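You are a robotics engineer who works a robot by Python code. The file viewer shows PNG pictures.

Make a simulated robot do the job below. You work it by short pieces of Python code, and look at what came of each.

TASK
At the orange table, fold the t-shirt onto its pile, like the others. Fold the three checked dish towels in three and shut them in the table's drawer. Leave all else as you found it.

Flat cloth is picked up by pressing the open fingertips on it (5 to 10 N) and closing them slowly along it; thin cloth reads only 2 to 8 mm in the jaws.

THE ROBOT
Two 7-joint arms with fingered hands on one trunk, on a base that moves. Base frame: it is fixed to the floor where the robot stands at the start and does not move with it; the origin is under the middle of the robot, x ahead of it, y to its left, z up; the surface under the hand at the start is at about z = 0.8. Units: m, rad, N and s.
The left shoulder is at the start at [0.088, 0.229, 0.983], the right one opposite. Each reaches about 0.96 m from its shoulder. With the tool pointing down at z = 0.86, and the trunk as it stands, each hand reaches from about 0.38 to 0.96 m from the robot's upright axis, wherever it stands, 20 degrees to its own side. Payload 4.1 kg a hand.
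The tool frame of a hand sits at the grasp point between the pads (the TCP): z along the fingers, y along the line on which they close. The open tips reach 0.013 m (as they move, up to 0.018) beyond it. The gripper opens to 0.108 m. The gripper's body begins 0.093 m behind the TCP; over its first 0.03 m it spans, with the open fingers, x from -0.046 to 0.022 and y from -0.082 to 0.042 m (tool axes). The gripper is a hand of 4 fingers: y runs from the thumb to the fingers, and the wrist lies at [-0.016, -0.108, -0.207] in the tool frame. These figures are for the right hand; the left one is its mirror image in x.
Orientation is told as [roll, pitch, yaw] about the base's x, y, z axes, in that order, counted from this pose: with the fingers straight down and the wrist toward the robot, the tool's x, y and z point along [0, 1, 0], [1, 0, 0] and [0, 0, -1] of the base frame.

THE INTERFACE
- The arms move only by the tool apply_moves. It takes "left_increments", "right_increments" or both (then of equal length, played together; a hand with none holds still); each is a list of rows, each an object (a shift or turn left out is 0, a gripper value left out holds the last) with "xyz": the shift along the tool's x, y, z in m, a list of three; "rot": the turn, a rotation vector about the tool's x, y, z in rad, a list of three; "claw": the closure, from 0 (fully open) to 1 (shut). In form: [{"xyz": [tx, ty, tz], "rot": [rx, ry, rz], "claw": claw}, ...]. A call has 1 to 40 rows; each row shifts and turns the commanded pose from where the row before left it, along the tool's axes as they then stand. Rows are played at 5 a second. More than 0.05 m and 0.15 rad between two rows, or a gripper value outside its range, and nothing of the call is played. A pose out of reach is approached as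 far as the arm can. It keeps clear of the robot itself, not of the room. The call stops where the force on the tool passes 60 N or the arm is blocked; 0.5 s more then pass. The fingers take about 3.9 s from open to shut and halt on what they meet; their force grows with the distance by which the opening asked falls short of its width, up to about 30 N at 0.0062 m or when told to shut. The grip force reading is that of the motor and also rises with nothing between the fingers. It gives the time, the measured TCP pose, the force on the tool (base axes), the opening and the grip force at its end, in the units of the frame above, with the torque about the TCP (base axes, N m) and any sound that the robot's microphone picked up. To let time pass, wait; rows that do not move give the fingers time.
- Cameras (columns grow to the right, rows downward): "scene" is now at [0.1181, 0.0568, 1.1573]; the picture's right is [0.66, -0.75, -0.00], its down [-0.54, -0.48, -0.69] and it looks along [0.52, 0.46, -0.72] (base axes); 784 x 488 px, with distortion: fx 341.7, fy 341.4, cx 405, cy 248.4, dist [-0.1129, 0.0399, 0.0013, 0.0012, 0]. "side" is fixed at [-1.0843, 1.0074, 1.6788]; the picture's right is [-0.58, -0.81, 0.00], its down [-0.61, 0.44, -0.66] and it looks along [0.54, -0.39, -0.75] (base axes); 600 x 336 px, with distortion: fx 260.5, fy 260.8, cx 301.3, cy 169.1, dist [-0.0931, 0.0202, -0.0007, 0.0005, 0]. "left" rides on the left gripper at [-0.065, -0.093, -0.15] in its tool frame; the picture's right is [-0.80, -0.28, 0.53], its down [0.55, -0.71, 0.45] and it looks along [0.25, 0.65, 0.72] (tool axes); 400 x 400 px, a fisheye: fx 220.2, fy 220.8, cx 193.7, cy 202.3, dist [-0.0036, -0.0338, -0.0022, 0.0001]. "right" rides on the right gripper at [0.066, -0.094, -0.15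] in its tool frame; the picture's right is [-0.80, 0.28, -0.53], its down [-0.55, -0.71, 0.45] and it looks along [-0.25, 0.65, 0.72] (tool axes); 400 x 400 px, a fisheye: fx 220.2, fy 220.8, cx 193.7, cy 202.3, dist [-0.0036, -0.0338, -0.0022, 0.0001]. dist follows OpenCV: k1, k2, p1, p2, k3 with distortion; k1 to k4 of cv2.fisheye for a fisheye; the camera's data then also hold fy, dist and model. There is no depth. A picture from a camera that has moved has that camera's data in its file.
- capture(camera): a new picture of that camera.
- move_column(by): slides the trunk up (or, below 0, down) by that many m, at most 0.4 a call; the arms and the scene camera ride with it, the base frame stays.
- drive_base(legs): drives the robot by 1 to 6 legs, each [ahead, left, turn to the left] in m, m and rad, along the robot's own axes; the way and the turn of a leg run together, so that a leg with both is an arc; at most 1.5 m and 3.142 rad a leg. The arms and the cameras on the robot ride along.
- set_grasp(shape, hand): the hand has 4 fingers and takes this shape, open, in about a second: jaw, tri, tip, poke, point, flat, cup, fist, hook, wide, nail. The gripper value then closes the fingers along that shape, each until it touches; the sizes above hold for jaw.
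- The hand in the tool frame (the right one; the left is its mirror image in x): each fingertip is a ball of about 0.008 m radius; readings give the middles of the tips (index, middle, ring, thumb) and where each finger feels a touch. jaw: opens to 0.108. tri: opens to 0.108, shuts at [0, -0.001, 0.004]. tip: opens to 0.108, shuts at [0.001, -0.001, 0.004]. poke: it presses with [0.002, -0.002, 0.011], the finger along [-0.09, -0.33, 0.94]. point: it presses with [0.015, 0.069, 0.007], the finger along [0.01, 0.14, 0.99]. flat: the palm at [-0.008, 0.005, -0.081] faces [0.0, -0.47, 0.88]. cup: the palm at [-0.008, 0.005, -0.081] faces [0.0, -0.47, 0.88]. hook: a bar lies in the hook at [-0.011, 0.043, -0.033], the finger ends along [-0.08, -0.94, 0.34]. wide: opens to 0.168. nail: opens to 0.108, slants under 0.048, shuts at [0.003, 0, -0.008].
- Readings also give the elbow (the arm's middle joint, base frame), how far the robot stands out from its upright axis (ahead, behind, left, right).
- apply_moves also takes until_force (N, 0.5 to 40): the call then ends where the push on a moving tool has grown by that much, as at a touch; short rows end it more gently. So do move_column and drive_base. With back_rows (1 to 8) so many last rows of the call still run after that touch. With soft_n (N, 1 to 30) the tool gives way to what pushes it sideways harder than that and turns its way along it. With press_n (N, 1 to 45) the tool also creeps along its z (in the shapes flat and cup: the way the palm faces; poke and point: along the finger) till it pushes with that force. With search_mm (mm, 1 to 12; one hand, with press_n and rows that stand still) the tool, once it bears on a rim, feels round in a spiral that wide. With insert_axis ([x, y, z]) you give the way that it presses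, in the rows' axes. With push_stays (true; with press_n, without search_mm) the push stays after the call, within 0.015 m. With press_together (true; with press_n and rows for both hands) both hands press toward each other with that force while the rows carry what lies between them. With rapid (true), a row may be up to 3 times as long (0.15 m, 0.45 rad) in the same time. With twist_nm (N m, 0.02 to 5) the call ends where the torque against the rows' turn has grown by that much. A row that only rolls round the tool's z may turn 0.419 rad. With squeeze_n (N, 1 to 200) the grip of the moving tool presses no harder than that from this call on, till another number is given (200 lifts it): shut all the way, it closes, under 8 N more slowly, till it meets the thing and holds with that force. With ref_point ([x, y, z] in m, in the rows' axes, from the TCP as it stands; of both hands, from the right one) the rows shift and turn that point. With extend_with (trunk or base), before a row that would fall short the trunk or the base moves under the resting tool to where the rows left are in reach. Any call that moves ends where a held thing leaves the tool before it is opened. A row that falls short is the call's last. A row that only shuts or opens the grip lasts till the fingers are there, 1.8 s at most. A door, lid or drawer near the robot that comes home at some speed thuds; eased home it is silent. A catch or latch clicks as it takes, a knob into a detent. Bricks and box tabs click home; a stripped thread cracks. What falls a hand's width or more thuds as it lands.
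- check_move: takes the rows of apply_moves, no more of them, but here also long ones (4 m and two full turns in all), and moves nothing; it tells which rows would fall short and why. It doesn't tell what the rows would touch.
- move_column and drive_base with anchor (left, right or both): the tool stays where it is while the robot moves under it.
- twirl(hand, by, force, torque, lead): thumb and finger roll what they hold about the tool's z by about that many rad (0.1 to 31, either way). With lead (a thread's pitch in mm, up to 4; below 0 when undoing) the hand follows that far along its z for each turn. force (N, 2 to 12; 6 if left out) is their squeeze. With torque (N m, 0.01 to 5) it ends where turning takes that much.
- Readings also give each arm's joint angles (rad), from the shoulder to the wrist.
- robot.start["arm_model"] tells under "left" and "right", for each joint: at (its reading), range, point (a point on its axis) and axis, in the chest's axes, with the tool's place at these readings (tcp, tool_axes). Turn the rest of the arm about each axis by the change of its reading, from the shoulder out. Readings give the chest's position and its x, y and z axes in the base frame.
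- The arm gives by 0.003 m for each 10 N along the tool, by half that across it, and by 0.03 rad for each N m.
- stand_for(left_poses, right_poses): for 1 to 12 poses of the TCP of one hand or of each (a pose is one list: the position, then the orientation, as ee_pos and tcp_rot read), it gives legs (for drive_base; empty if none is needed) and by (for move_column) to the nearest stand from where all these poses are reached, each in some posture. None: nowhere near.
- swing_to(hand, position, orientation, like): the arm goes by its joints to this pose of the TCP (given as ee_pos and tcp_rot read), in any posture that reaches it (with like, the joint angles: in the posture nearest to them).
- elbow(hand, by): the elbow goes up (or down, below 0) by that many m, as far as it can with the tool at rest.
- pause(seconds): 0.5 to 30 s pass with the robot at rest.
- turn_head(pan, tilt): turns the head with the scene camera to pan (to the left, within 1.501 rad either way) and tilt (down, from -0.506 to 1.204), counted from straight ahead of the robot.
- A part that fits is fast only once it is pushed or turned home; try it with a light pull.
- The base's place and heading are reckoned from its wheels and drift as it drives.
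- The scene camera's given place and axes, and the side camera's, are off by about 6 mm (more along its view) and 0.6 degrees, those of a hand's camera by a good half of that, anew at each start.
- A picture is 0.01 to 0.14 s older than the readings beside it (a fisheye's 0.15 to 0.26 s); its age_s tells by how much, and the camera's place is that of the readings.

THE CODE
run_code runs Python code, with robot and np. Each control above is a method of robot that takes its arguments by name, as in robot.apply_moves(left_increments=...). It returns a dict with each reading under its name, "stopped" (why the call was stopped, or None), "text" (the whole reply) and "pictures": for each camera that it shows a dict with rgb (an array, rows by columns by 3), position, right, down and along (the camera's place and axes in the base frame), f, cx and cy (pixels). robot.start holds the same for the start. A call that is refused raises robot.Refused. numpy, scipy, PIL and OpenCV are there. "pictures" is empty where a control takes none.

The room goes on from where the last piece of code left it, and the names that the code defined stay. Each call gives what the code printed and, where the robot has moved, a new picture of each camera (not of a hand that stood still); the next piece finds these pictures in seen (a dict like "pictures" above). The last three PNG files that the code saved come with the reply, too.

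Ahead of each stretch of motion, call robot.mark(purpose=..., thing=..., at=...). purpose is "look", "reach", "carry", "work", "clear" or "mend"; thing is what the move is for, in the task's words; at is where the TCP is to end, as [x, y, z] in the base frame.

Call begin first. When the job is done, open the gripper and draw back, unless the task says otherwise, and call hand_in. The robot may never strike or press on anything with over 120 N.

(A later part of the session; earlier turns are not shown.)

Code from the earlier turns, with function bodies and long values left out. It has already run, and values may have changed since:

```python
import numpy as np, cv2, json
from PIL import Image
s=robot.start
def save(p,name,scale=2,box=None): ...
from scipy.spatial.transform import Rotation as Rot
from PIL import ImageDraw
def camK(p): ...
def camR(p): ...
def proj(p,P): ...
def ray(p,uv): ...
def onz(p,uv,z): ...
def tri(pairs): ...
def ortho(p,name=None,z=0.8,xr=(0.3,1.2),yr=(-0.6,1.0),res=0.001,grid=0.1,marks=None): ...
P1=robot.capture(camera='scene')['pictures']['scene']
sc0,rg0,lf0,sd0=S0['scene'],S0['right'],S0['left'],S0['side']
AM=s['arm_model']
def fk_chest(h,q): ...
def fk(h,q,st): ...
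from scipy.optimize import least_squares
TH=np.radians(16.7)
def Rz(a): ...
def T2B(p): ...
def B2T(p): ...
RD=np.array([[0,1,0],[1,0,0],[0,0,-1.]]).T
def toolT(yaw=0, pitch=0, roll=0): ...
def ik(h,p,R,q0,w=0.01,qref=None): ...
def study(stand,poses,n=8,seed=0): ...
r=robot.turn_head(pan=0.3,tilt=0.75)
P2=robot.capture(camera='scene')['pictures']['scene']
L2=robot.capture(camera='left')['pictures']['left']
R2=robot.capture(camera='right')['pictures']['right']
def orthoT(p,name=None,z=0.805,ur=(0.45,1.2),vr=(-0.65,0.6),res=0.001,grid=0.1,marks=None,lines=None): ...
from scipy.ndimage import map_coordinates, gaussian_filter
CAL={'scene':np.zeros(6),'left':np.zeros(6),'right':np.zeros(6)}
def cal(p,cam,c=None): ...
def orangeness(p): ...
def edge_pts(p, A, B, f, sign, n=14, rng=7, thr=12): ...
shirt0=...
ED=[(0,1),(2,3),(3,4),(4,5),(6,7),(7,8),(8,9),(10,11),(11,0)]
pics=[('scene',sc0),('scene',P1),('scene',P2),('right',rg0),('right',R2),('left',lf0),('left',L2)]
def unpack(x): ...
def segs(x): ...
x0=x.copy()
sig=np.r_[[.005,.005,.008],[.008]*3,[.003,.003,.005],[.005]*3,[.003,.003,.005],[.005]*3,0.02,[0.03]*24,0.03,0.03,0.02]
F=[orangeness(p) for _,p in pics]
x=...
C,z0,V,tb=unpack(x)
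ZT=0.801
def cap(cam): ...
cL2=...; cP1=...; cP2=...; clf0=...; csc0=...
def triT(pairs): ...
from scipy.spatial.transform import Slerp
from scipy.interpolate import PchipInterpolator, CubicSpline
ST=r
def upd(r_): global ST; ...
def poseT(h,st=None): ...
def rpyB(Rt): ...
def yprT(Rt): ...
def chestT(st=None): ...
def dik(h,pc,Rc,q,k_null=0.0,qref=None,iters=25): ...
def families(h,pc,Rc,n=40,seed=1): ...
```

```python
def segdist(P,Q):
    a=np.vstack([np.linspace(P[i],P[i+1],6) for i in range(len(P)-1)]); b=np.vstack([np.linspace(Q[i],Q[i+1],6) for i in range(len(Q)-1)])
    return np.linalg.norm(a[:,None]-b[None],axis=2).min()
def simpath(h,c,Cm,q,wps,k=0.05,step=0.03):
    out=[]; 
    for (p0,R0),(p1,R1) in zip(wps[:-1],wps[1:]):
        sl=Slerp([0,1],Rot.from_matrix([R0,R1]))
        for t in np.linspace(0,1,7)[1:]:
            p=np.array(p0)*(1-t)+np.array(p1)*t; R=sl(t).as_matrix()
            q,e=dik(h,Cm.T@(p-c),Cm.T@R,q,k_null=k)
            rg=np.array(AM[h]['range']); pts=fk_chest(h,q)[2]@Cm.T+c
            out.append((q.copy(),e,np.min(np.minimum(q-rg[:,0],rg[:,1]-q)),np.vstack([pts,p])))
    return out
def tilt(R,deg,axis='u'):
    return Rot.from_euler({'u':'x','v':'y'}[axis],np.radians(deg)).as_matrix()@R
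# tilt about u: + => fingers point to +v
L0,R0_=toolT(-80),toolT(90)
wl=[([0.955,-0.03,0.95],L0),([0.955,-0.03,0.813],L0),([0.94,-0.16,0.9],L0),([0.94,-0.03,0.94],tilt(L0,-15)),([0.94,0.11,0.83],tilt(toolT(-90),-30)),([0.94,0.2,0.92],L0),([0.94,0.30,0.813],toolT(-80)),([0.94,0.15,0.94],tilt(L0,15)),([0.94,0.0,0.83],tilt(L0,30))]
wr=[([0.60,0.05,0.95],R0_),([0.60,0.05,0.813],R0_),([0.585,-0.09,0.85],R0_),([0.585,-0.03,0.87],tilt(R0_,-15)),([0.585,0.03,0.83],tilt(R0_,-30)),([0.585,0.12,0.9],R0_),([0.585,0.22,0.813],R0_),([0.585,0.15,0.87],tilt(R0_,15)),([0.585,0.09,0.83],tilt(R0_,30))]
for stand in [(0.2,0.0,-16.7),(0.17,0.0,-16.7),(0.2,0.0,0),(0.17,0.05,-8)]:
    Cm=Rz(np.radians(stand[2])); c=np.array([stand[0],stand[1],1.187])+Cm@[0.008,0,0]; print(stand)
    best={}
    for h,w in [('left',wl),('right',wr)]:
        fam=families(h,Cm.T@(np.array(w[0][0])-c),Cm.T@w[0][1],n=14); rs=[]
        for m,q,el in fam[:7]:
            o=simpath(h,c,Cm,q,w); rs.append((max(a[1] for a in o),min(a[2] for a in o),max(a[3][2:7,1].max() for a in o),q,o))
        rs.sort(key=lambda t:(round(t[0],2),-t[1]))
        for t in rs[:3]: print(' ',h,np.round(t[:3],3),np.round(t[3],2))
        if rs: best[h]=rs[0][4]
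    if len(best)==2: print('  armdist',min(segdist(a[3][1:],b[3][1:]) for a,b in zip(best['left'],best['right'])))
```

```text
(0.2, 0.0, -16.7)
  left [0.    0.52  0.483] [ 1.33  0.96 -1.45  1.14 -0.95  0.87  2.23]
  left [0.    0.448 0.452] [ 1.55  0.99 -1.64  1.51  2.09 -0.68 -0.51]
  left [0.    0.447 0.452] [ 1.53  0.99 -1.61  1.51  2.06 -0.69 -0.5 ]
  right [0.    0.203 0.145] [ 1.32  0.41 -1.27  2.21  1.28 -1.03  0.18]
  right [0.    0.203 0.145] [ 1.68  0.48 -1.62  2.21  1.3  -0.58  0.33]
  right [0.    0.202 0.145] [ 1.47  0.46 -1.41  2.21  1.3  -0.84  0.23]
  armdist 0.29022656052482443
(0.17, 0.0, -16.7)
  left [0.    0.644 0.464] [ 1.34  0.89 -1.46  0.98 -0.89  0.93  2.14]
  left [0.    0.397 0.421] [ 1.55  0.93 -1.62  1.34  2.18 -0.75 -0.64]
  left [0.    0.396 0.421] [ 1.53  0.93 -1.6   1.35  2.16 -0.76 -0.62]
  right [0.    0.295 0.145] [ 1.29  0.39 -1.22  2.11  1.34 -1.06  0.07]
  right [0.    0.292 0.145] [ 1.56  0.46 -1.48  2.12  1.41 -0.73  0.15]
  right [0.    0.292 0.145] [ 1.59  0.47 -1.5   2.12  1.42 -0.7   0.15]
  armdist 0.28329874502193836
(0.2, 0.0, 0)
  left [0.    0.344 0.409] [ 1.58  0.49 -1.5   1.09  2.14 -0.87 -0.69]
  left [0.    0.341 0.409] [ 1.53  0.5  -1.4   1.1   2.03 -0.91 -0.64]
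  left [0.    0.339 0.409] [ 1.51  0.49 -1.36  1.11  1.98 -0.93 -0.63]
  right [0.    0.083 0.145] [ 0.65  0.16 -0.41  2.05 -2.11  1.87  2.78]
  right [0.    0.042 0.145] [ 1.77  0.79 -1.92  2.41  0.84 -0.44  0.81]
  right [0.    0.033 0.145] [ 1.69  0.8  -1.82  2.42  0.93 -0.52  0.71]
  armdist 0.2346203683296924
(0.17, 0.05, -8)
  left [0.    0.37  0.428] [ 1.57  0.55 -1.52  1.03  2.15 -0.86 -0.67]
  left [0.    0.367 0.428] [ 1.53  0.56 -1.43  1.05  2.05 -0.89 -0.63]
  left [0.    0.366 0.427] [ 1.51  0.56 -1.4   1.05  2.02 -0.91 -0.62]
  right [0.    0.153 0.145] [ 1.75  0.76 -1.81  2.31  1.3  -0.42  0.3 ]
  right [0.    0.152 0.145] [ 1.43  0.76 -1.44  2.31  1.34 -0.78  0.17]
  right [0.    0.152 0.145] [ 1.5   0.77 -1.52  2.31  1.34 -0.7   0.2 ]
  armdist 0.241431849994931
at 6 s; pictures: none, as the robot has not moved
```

```python
stand=(0.15,-0.04,-12)
Cm=Rz(np.radians(stand[2])); c=np.array([stand[0],stand[1],1.187])+Cm@[0.008,0,0]
for h,w,q0 in [('left',wl,[1.4,0.85,-1.46,1.0,-0.89,0.93,2.14]),('left',wl,[1.55,0.93,-1.62,1.34,2.18,-0.75,-0.64]),('right',wr,[1.29,0.39,-1.22,2.11,1.34,-1.06,0.07])]:
    pc=Cm.T@(np.array(w[0][0])+[0,0,0.05]-c); Rc=Cm.T@w[0][1]
    q,e=dik(h,pc,Rc,q0); o=simpath(h,c,Cm,q,w)
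    print(h,np.round(q,2),e,'err',max(a[1] for a in o),'margin',min(a[2] for a in o),'vmax',max(a[3][2:7,1].max() for a in o),'pc',pc)
    c0,C0=chestT(); qa=np.array(ST[h+'_joint angles'])
    for t in np.linspace(0,1,9):
        p,R,pts,_=fk_chest(h,qa*(1-t)+q*t); print('   ',np.round(C0@p+c0,2),np.round(C0@pts[3]+c0,2),np.round(C0@pts[5]+c0,2),np.round(C0@R[:,2],1))
```

```text
left [ 1.43  0.79 -1.46  0.79 -0.83  1.09  2.04] 0.00013555561996789092 err 0.00019364124547383162 margin 0.2123970269712472 vmax 0.409318822791496 pc [ 0.7773  0.1772 -0.187 ]
    [0.43 0.34 1.17] [0.45 0.09 1.44] [0.33 0.39 1.38] [ 0. -0. -1.]
    [0.41 0.51 1.3 ] [0.47 0.11 1.42] [0.31 0.4  1.48] [-0.   0.4 -0.9]
    [0.36 0.57 1.52] [0.48 0.13 1.4 ] [0.31 0.35 1.58] [-0.   0.8 -0.6]
    [0.34 0.46 1.76] [0.5  0.14 1.38] [0.33 0.25 1.65] [0. 1. 0.]
    [0.41 0.2  1.89] [0.51 0.16 1.35] [0.4  0.13 1.67] [0.1 0.7 0.7]
    [ 0.56 -0.09  1.82] [0.53 0.17 1.32] [0.51 0.02 1.62] [ 0.5 -0.1  0.9]
    [ 0.72 -0.25  1.56] [0.54 0.19 1.28] [ 0.63 -0.04  1.51] [ 0.8 -0.6  0.3]
    [ 0.81 -0.22  1.24] [0.54 0.22 1.25] [ 0.74 -0.03  1.36] [ 0.6 -0.5 -0.6]
    [ 0.8  -0.05  1.  ] [0.54 0.25 1.21] [0.81 0.05 1.2 ] [-0.  0. -1.]
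left [ 1.58  0.84 -1.53  1.15  2.24 -0.94 -0.75] 0.00012862770984480774 err 0.0001381025978002269 margin 0.3111437723216468 vmax 0.40932195135168686 pc [ 0.7773  0.1772 -0.187 ]
    [0.43 0.34 1.17] [0.45 0.09 1.44] [0.33 0.39 1.38] [ 0. -0. -1.]
    [0.49 0.49 1.33] [0.46 0.11 1.43] [0.32 0.4  1.46] [ 0.4  0.5 -0.8]
    [0.5  0.51 1.58] [0.48 0.13 1.42] [0.31 0.38 1.56] [ 0.5  0.8 -0.2]
    [0.51 0.36 1.78] [0.49 0.14 1.4 ] [0.33 0.3  1.65] [0.6 0.7 0.4]
    [0.58 0.11 1.83] [0.5  0.16 1.38] [0.39 0.17 1.7 ] [0.8 0.2 0.6]
    [ 0.68 -0.1   1.69] [0.51 0.18 1.36] [0.5  0.04 1.67] [ 0.9 -0.2  0.3]
    [ 0.78 -0.19  1.44] [0.53 0.2  1.33] [ 0.63 -0.04  1.55] [ 0.9 -0.3 -0.3]
    [ 0.81 -0.16  1.19] [0.53 0.22 1.3 ] [ 0.74 -0.04  1.38] [ 0.5 -0.1 -0.8]
    [ 0.8  -0.05  1.  ] [0.54 0.25 1.26] [0.81 0.05 1.2 ] [-0.  0. -1.]
right [ 1.38  0.39 -1.14  2.07  1.4  -1.1   0.14] 2.8239615363211046e-05 err 6.670281060155035e-05 margin 0.2652652049394253 vmax 0.14481390343930856 pc [ 0.4135  0.1816 -0.187 ]
    [ 0.6  -0.15  1.16] [ 0.36 -0.43  1.29] [ 0.49 -0.14  1.37] [ 0. -0. -1.]
    [ 0.52 -0.01  1.16] [ 0.36 -0.42  1.27] [ 0.47 -0.12  1.36] [-0.2  0.5 -0.8]
    [0.44 0.08 1.23] [ 0.37 -0.42  1.25] [ 0.46 -0.12  1.36] [-0.5  0.8 -0.3]
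    [0.42 0.12 1.34] [ 0.37 -0.41  1.24] [ 0.45 -0.11  1.36] [-0.4  0.9  0.3]
    [0.47 0.12 1.4 ] [ 0.38 -0.41  1.22] [ 0.46 -0.11  1.35] [0.1 0.8 0.6]
    [0.56 0.11 1.37] [ 0.38 -0.4   1.2 ] [ 0.47 -0.1   1.33] [0.7 0.6 0.5]
    [0.61 0.1  1.26] [ 0.38 -0.4   1.18] [ 0.48 -0.09  1.29] [ 0.9  0.5 -0.1]
    [0.57 0.09 1.11] [ 0.38 -0.39  1.16] [ 0.48 -0.07  1.25] [ 0.6  0.3 -0.8]
    [0.46 0.05 1.  ] [ 0.38 -0.38  1.15] [ 0.46 -0.06  1.2 ] [-0.  0. -1.]
at 6 s; pictures: none, as the robot has not moved
```

```python
def mkrows(p0,R0,samples):
    rows=[]; p,R=np.array(p0,float),R0
    for (p1,R1,cl) in samples:
        row={'xyz':[float(a) for a in R.T@(p1-p)],'rot':[float(a) for a in Rot.from_matrix(R.T@R1).as_rotvec()]}
        if cl is not None: row['claw']=float(np.clip(cl,0,1))
        rows.append(row); p,R=p1,R1
    return rows
def curve(start,wps,ts=None):
    # wps: list of (pos,R or None,claw or None); returns f(t), t in 0..1
    P=[np.array(start[0],float)]; Rs=[start[1]]; Cs=[start[2]]
    for w in wps:
        P.append(np.array(w[0],float)); Rs.append(Rs[-1] if len(w)<2 or w[1] is None else w[1]); Cs.append(Cs[-1] if len(w)<3 or w[2] is None else w[2])
    P=np.array(P); RR=Rot.from_matrix(Rs)
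    if ts is None:
        d=np.maximum(np.linalg.norm(np.diff(P,axis=0),axis=1),0.25*(RR[:-1].inv()*RR[1:]).magnitude())+0.004
        ts=np.r_[0,np.cumsum(d)]/d.sum()
    fp=PchipInterpolator(ts,P); fr=Slerp(ts,RR)
    useC=any(len(w)>2 and w[2] is not None for w in wps)
    return lambda t:(fp(t),fr(min(1,max(0,t))).as_matrix(),float(np.interp(t,ts,Cs)) if useC else None)
CLAW={'left':0.0,'right':0.0}
def plan(left=None,right=None,v=0.04,w=0.12,n=None,ts=None,start=None,ease=True):
    fs={}; S={}
    for h,wp in (('left',left),('right',right)):
        if wp:
            p,R=(start or {}).get(h) or poseT(h); S[h]=(p,R); fs[h]=curve((p,R,CLAW[h]),wp,ts)
    N=n or 2
    while True:
        t=np.linspace(0,1,N+1)[1:]
        if ease: t=0.45*t+0.55*(0.5-0.5*np.cos(np.pi*t))
        out={h+'_increments':mkrows(*S[h],[f(a) for a in t]) for h,f in fs.items()}
        if all(np.linalg.norm(a['xyz'])<=v and np.linalg.norm(a['rot'])<=w for rr in out.values() for a in rr): return out
        N+=1
def show(r_=None,hands=('left','right')):
    r_=r_ or ST
    print('t',r_['time_s'],'stopped:',r_.get('stopped'))
    for h in hands:
        p,R=poseT(h,r_); print(' ',h,np.round(p,4),yprT(R),'w',r_[h+'_grip_width'],'gf',r_[h+'_grip_force'],'F',r_[h+'_contact_force'],'elb',np.round(B2T(r_[h+'_elbow']),2),'q',np.round(r_[h+'_joint angles'],2))
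    known=set(s.keys())
    for k in r_:
        if k not in known and 'fingertips' not in k: print('   ',k,':',r_[k])
def run(pl,**kw):
    N=len(next(iter(pl.values()))); nch=int(np.ceil(N/40)); idx=np.linspace(0,N,nch+1).astype(int)
    for a,b in zip(idx[:-1],idx[1:]):
        r_=upd(robot.apply_moves(**{k:v_[a:b] for k,v_ in pl.items()},**kw))
        for k,v_ in pl.items():
            for row in v_[a:b]:
                if 'claw' in row: CLAW[k.split('_')[0]]=row['claw']
        if r_['stopped']: break
    return r_
def chk(pl):
    N=len(next(iter(pl.values())))
    t=robot.check_move(**{k:v_[:40] for k,v_ in pl.items()})['text']
    print(N,'rows:',' | '.join(l for l in t.split('\n') if 'fingertips at the last' not in l))
c0,C0=chestT()
LP=c0+C0@np.array([0.7773,0.1772,-0.15]); LR=C0@Cm.T@L0
RP=c0+C0@np.array([0.4135,0.1816,-0.187]); RR_=C0@Cm.T@R0_
print(LP,yprT(LR),RP,yprT(RR_))
chk(plan(left=[(LP,LR)])); chk(plan(right=[(RP,RR_)]))
chk(plan(left=[([0.65,0.18,1.15],toolT(-17))]))
print(robot.stand_for(left_poses=[list(T2B(p))+list(rpyB(R)) for p,R in wl],right_poses=[list(T2B(p))+list(rpyB(R)) for p,R in wr])['text'])
```

```text
[ 0.8033 -0.0545  1.0336] [-84.7  -0.   -0.2] [0.456  0.0543 0.998 ] [85.3  0.   0.2]
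19 rows: left hand would fall short: row 10, 11, 12, 13, 14, 15, 16, 17 (row 10: the arm would meet the robot's body; short by 0.016 m and 0.035 rad; another posture of the arm reaches the last pose; with extend_with the robot looks for a place from which the rows are in reach)
20 rows: right hand would fall short: row 15, 16, 17, 18, 19, 20 (row 15: joint 7 at its end (1 is at the shoulder); short by 0.008 m and 0.052 rad; another posture of the arm reaches the last pose; with extend_with the robot looks for a place from which the rows are in reach)
9 rows: left hand would fall short: row 9 (row 9: the arm would meet the robot's body; short by 0.007 m and 0.0 rad; another posture of the arm reaches the last pose; with extend_with the robot looks for a place from which the rows are in reach)
legs: [[0.3, 0.075, 0.0]]
by: 0.0
at 6 s; pictures: scene, side
```

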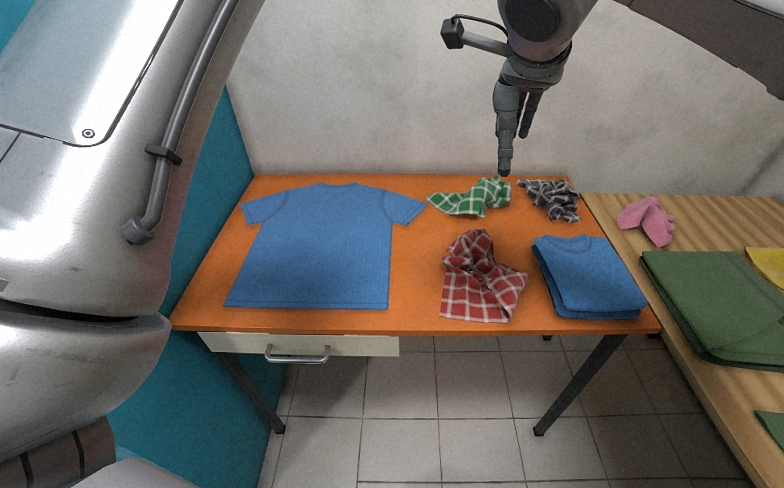

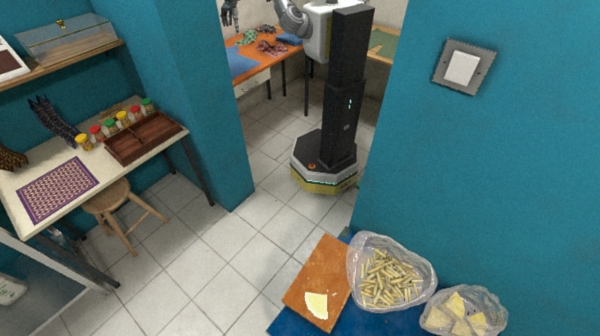

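```python
robot.mark(purpose='reach',thing='t-shirt sleeve',at=list(T2B([0.80,0.0,1.05])))
pl=plan(left=[([0.62,0.24,1.13],toolT(-25))],v=0.045); chk(pl)
r=run(pl); show(r)
c0,C0=chestT()
LP=np.array([0.79,0.02,1.04]); LR=toolT(-80)
qL,e=dik('left',C0.T@(LP-c0),C0.T@LR,[1.45,0.84,-1.4,1.15,2.1,-0.94,-0.7]); print(qL,e)
try:
    r=upd(robot.swing_to(hand='left',position=list(T2B(LP)),orientation=list(rpyB(LR)),like=list(qL))); show(r)
except robot.Refused as ex: print('refused',ex)
```

```text
7 rows: every row is in reach
t 9.1 stopped: None
  left [0.6183 0.2407 1.1318] [-25.  -0.   0.] w 0.1076 gf 0.0 F [-0.5, -0.3, 0.2] elb [ 0.45 -0.02  1.33] q [ 1.98  0.    1.75  1.95 -1.26 -1.75 -1.62]
  right [ 0.603  -0.153   1.1617] [-16.7  -0.1   0. ] w 0.108 gf 0.0 F [2.2, -1.0, -2.0] elb [ 0.35 -0.43  1.29] q [ 1.66  0.62 -0.96  1.58 -2.02  1.72 -1.95]
    left joints allow a turn about the tool's z of : [1.92, 0.0]
[ 1.5444  1.0629 -1.4128  1.3737  2.1178 -0.9716 -0.6018] 4.482455066478399e-06
t 15.6 stopped: None
  left [0.7898 0.0195 1.0401] [-80.2  -0.2  -0.1] w 0.1078 gf 0.0 F [-0.2, 1.1, -1.1] elb [0.51 0.34 1.27] q [ 1.5   1.06 -1.33  1.38  2.06 -1.01 -0.57]
  right [ 0.6033 -0.1525  1.1617] [-16.7  -0.1  -0.1] w 0.108 gf 0.1 F [0.7, 0.9, -1.2] elb [ 0.35 -0.43  1.29] q [ 1.66  0.62 -0.96  1.58 -2.02  1.72 -1.95]
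at 16 s; pictures: scene, left, side
```

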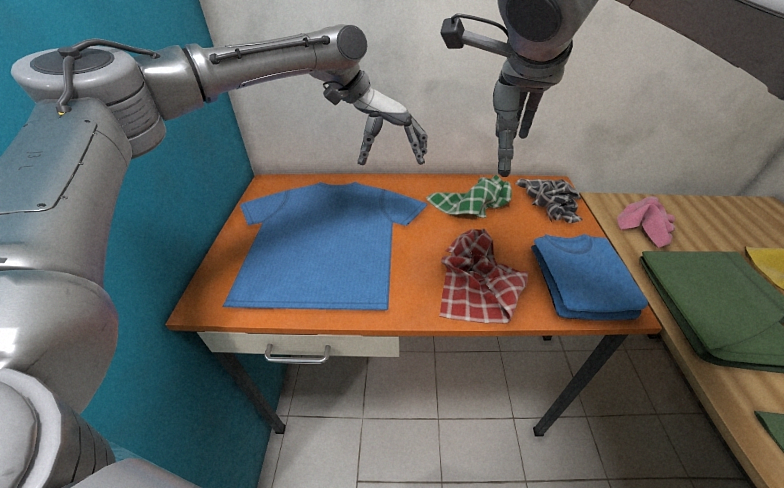

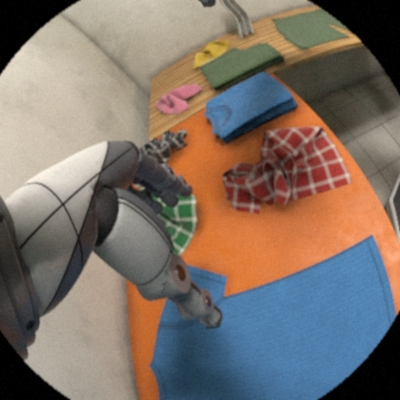

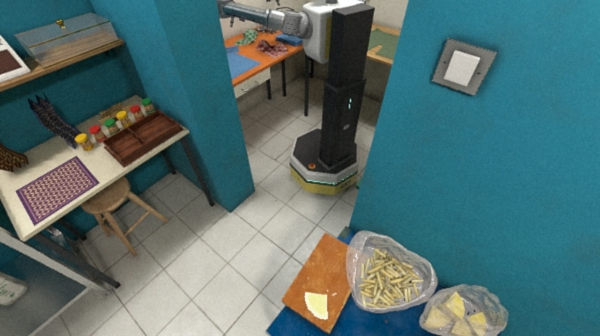

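```python
c0,C0=chestT()
RP=np.array([0.44,0.07,1.0]); RR_=toolT(85)
qR,e=dik('right',C0.T@(RP-c0),C0.T@RR_,[1.38,0.39,-1.14,2.07,1.4,-1.1,0.14]); print(qR,e)
robot.mark(purpose='reach',thing='t-shirt hem corner',at=list(T2B(RP)))
r=upd(robot.swing_to(hand='right',position=list(T2B(RP)),orientation=list(rpyB(RR_)),like=list(qR))); show(r)
def baseT(st=None):
    st=st or ST; x_,y_,h_=st['robot x, y, heading']; return B2T([x_,y_,0])[:2],np.degrees(h_-TH)
def drive_to(u,v,hd,**kw):
    (u0,v0),h0=baseT(); dh=np.radians(hd-h0)
    d=Rz(-np.radians(h0))[:2,:2]@np.array([u-u0,v-v0])
    if abs(dh)>1e-3:
        A=np.array([[np.sin(dh),-(1-np.cos(dh))],[1-np.cos(dh),np.sin(dh)]])/dh; d=np.linalg.solve(A,d)
    return upd(robot.drive_base(legs=[[float(d[0]),float(d[1]),float(dh)]],**kw))
if not r['stopped']:
    robot.mark(purpose='reach',thing='t-shirt',at=list(T2B([0.96,0.04,1.04])))
    r=drive_to(0.17,-0.04,-12); show(r); print(baseT())
    r=upd(robot.turn_head(pan=0.25,tilt=0.9))
    P3=cap('scene'); save(P3,'a.png',2); orthoT(P3,'b.png',z=ZT)
```

```text
[ 1.385   0.363  -1.1555  2.1013  1.352  -1.1035  0.2153] 1.438694668503945e-06
t 21.1 stopped: None
  left [0.7899 0.0197 1.0402] [-80.2  -0.1  -0.1] w 0.1078 gf 0.1 F [-1.1, -0.1, -1.1] elb [0.51 0.34 1.27] q [ 1.5   1.06 -1.33  1.38  2.05 -1.   -0.57]
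  right [0.4403 0.0701 0.9997] [84.8  0.2 -0. ] w 0.108 gf 0.1 F [0.7, 0.2, -0.4] elb [ 0.38 -0.37  1.15] q [ 1.38  0.37 -1.17  2.1   1.34 -1.09  0.22]
t 23.6 stopped: None
  left [0.9548 0.0404 1.0407] [-75.7  -0.1  -0.1] w 0.1078 gf 0.0 F [-0.2, 0.4, 0.5] elb [0.65 0.33 1.27] q [ 1.5   1.06 -1.33  1.38  2.05 -1.   -0.57]
  right [0.6024 0.0636 1.    ] [89.3  0.2  0. ] w 0.108 gf 0.0 F [0.0, -0.3, 0.7] elb [ 0.58 -0.38  1.15] q [ 1.38  0.37 -1.17  2.1   1.34 -1.09  0.22]
(array([ 0.1704, -0.039 ]), np.float64(-12.11633763895341))
at 25 s; pictures: scene, right, left, side, a.png, b.png
```

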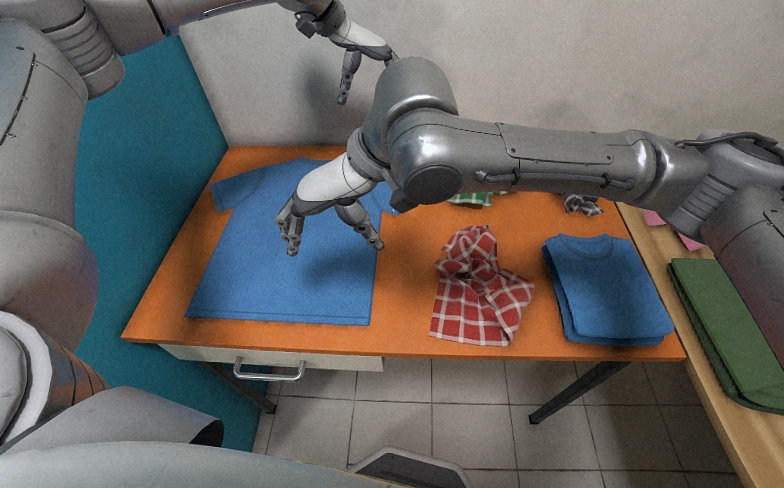

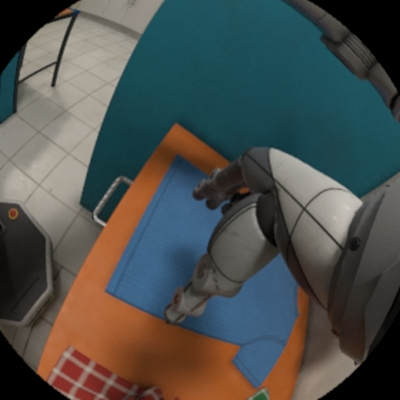

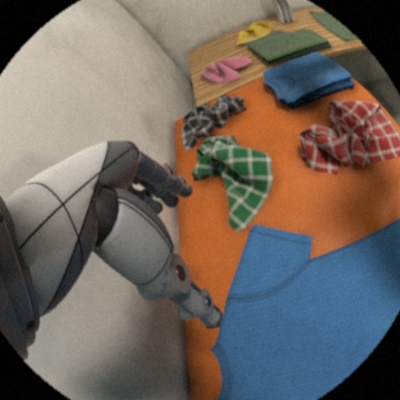

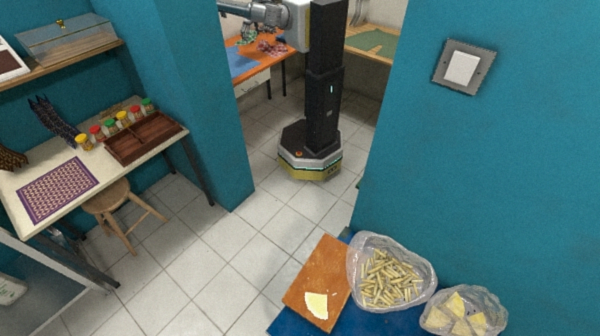

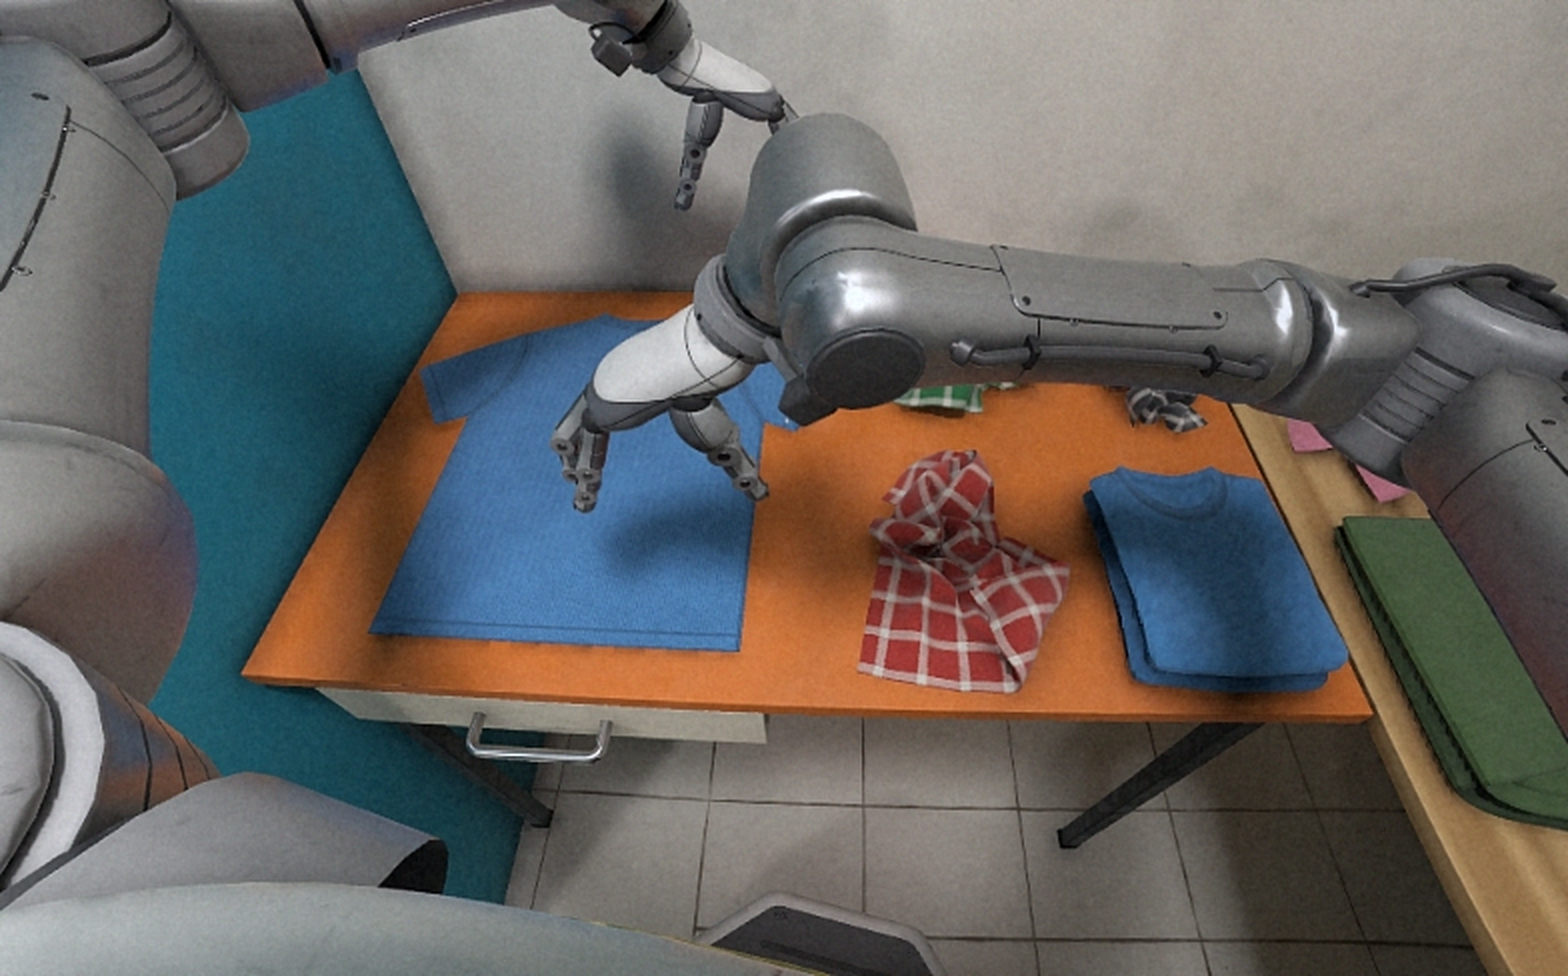

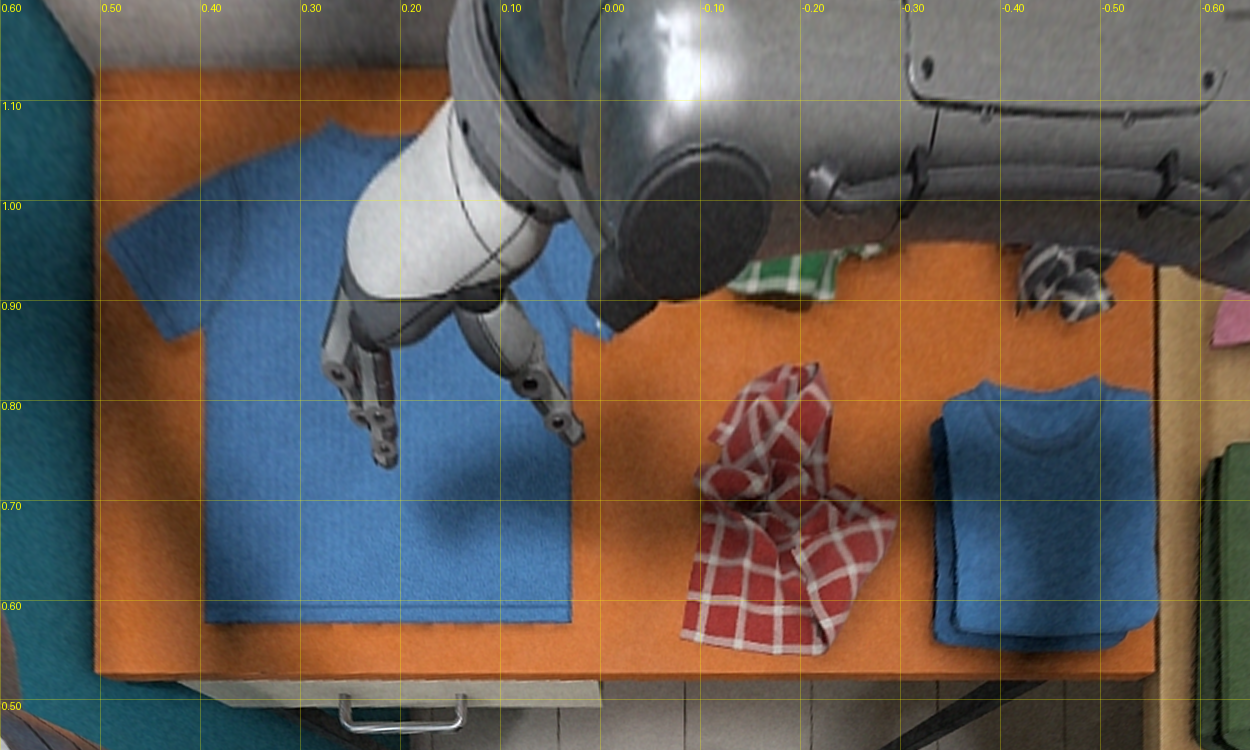

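```python
def claw_for(w): return 1-w/0.108
robot.mark(purpose='reach',thing='t-shirt right sleeve and hem corner',at=list(T2B([0.953,-0.033,0.828])))
cl=claw_for(0.040)
pl=plan(left=[([0.953,-0.025,0.90],toolT(-78),cl*0.8),([0.953,-0.033,0.828],toolT(-78),cl)],right=[([0.602,0.055,0.89],toolT(90),cl*0.8),([0.602,0.055,0.828],toolT(90),cl)],n=13)
chk(pl); r=run(pl); show(r); print(r['left_fingertips'],r['right_fingertips'])
def tipsT(h,st=None):
    st=st or ST; p,R=poseT(h,st); return p+np.array(st[h+'_fingertips'])@R.T
def look(cam,name,scale=2.5,box=None,tips=None,pts=None):
    p=cap(cam); im=Image.fromarray(p['rgb'])
    x0,y0=(box[0],box[1]) if box else (0,0)
    if box: im=im.crop(box)
    im=im.resize((int(im.width*scale),int(im.height*scale)),Image.LANCZOS); D=ImageDraw.Draw(im)
    X=[]
    if tips: X+=list(tipsT(tips))
    if pts is not None: X+=list(pts)
    for a in X:
        u_,v_=proj(p,T2B(a))[0]; u_=(u_+.5-x0)*scale; v_=(v_+.5-y0)*scale; D.ellipse([u_-3,v_-3,u_+3,v_+3],outline=(255,0,255),width=2)
    im.save(name); return p
gl=tipsT('left'); gl[:,2]=ZT+.003; gr=tipsT('right'); gr[:,2]=ZT+.003; print(tipsT('left'),tipsT('right'))
Lc=look('left','a.png',4,(100,130,330,360),tips='left',pts=gl); Rc=look('right','b.png',4,(70,130,300,360),tips='right',pts=gr); P4=look('scene','c.png',2)
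```

```text
13 rows: every row is in reach
t 27.7 stopped: None
  left [ 0.9526 -0.0332  0.8281] [-78.  -0.   0.] w 0.0384 gf 0.1 F [-0.1, 0.0, 1.2] elb [0.68 0.26 1.15] q [ 1.25  0.77 -1.38  1.22  1.92 -0.76 -0.67]
  right [0.6019 0.0546 0.8276] [89.8  0.1  0.1] w 0.0386 gf 0.0 F [-0.5, -0.5, -0.7] elb [ 0.54 -0.39  1.04] q [ 1.12  0.32 -1.4   1.98  1.06 -0.94  0.08]
    left joints allow a turn about the tool's z of : [0.524, -0.175]
    right joints allow a turn about the tool's z of : [1.745, -3.316]
[[-0.0077, 0.0267, 0.0043], [0.0101, 0.0275, 0.004], [0.0276, 0.0278, 0.0001], [0.0016, -0.0271, 0.0026]] [[0.0077, 0.0271, 0.0047], [-0.0096, 0.0281, 0.0038], [-0.0274, 0.0283, 0.0004], [-0.0017, -0.0276, 0.003]]
[[ 0.9506 -0.061   0.8238]
 [ 0.9682 -0.0581  0.8241]
 [ 0.9854 -0.0547  0.828 ]
 [ 0.9486 -0.0064  0.8255]] [[0.5943 0.0818 0.823 ]
 [0.6116 0.0827 0.8238]
 [0.6294 0.0829 0.8272]
 [0.6035 0.027  0.8245]]
at 28 s; pictures: scene, right, left, side, a.png, b.png, c.png
```

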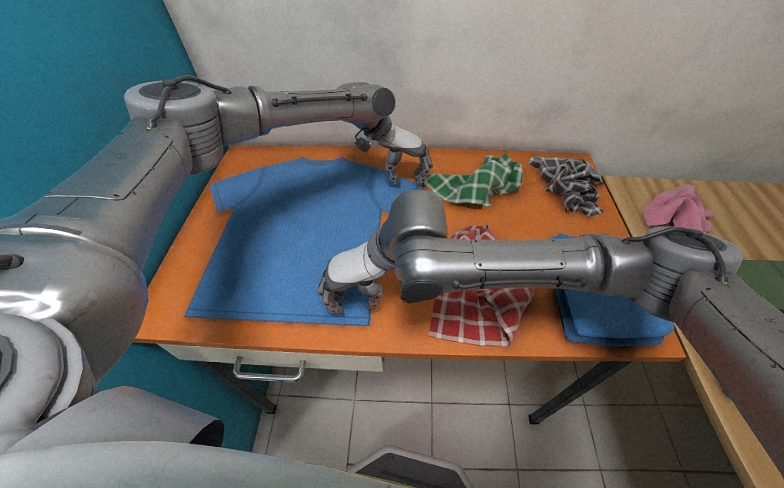

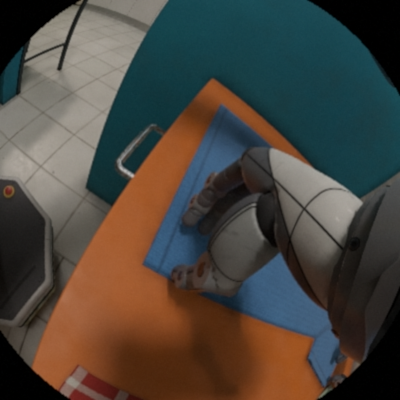

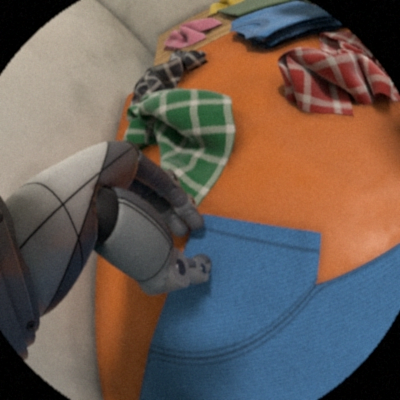

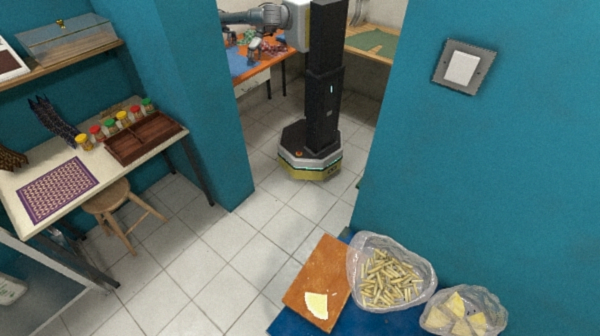

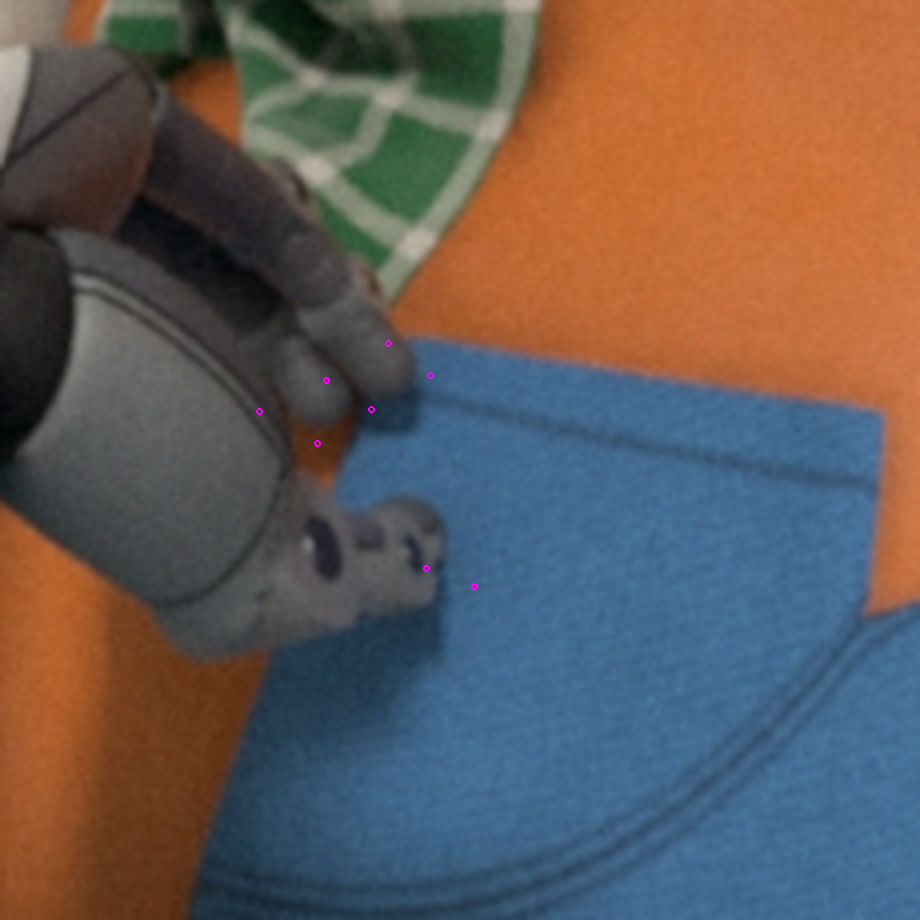

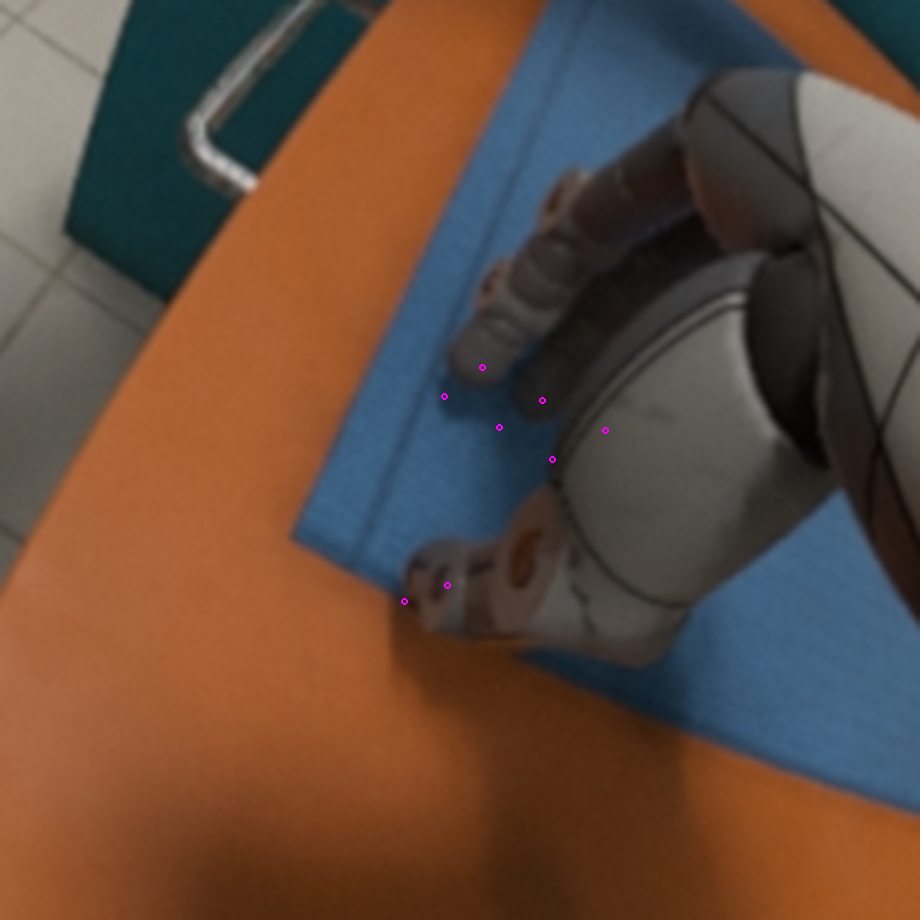

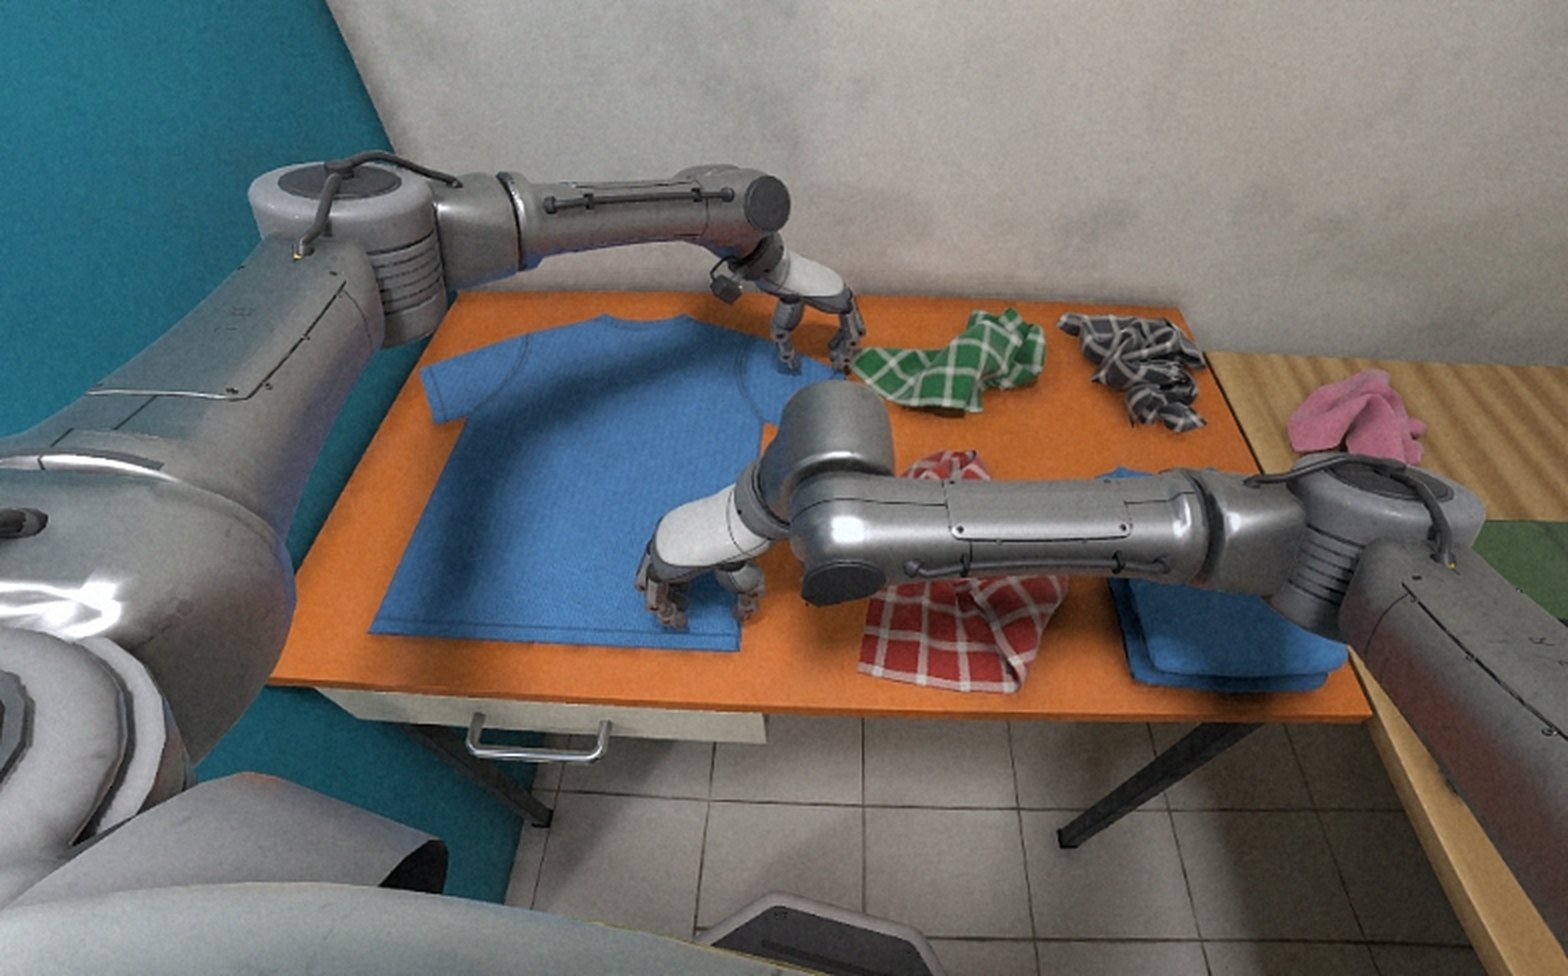

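```python
def chk_long(left=None,right=None):
    d={}
    for h,wp in (('left',left),('right',right)):
        if wp: d[h+'_increments']=mkrows(*poseT(h),[(np.array(w[0],float),w[1],None) for w in wp])
    chk(d)
chk_long(wl[1:],wr[1:])
def pinch(hands,press=7,dz=0.006,nclose=9,nwait=4,final=1.0,shift=None):
    d={}
    for h in hands:
        c0_=CLAW[h]; rows=[{'xyz':[0,0,dz/3]} for _ in range(3)]+[{'xyz':[0,0,0]} for _ in range(nwait)]
        sh=(shift or {}).get(h,0.0)
        rows+=[{'xyz':[0,sh/nclose,0],'claw':float(c0_+(final-c0_)*(i+1)/nclose)} for i in range(nclose)]+[{'xyz':[0,0,0]}]*2
        d[h+'_increments']=rows
    return run(d,press_n=press)
robot.mark(purpose='reach',thing='t-shirt right sleeve and hem corner',at=list(T2B([0.953,-0.033,0.815])))
r=pinch(['left','right']); show(r); print(r['text'])
Lc=look('left','a.png',4,(100,130,330,360)); Rc=look('right','b.png',4,(70,130,300,360)); P4=look('scene','c.png',4,(270,140,500,340))
```

```text
8 rows: every row is in reach
t 34.6 stopped: None
  left [ 0.9521 -0.0325  0.8137] [-78.    0.1   0. ] w 0.0062 gf 30.8 F [-2.9, 1.1, 9.6] elb [0.67 0.26 1.14] q [ 1.23  0.75 -1.37  1.18  1.91 -0.76 -0.7 ]
  right [0.6018 0.0554 0.8138] [89.8  0.5  0.1] w 0.0032 gf 30.1 F [-0.5, 2.1, 6.3] elb [ 0.54 -0.39  1.03] q [ 1.09  0.32 -1.42  1.95  1.05 -0.92  0.06]
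    left_mean force : [-0.25, 0.87, 6.77]
    right_mean force : [-0.56, 1.03, 6.83]
    left joints allow a turn about the tool's z of : [0.524, -0.175]
    right joints allow a turn about the tool's z of : [1.745, -2.618]
time_s: 34.6
left_ee_pos: [0.9213, 0.2425, 0.8137]
left_tcp_rot: [0.0, -0.002, -1.07]
left_contact_force: [-2.9, 1.1, 9.6]
left_mean force: [-0.25, 0.87, 6.77]
left_ft_torque: [-0.04, -0.02, 0.12]
left_grip_width: 0.0062
left_grip_force: 30.8
left_shape: jaw
left_fingertips: [[-0.0018, 0.0101, 0.0034], [0.0109, 0.0035, 0.0003], [0.0272, 0.0061, 0.0002], [-0.0027, 0.0007, -0.0004]]
left_joint angles: [1.225, 0.747, -1.367, 1.18, 1.913, -0.756, -0.702]
left_elbow: [0.5709, 0.443, 1.137]
right_ee_pos: [0.5605, 0.226, 0.8138]
right_tcp_rot: [0.002, -0.009, 1.859]
right_contact_force: [-0.5, 2.1, 6.3]
right_mean force: [-0.56, 1.03, 6.83]
right_ft_torque: [-0.13, -0.01, 0.01]
right_grip_width: 0.0032
right_grip_force: 30.1
right_shape: jaw
right_fingertips: [[0.0127, 0.0105, 0.0039], [-0.0103, 0.0085, 0.0036], [-0.0286, 0.0062, -0.0003], [0.0036, 0.0007, 0.0002]]
right_joint angles: [1.094, 0.316, -1.417, 1.953, 1.051, -0.923, 0.058]
right_elbow: [0.625, -0.218, 1.032]
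left joints allow a turn about the tool's z of: [0.524, -0.175]
right joints allow a turn about the tool's z of: [1.745, -2.618]
trunk travel left (down, up): [-0.699, 0.241]
robot x, y, heading: [0.1743, 0.0116, 0.08]
stands out: [0.82, 0.29, 0.48, 0.33]
chest position: [0.1774, 0.0109, 1.1923]
chest axes: [[0.9969, 0.078, -0.0029], [-0.0781, 0.9969, -0.0007], [0.0029, 0.001, 1.0]]
head pan, tilt: [0.248, 0.901]
at 35 s; pictures: scene, right, left, side, a.png, b.png, c.png
```

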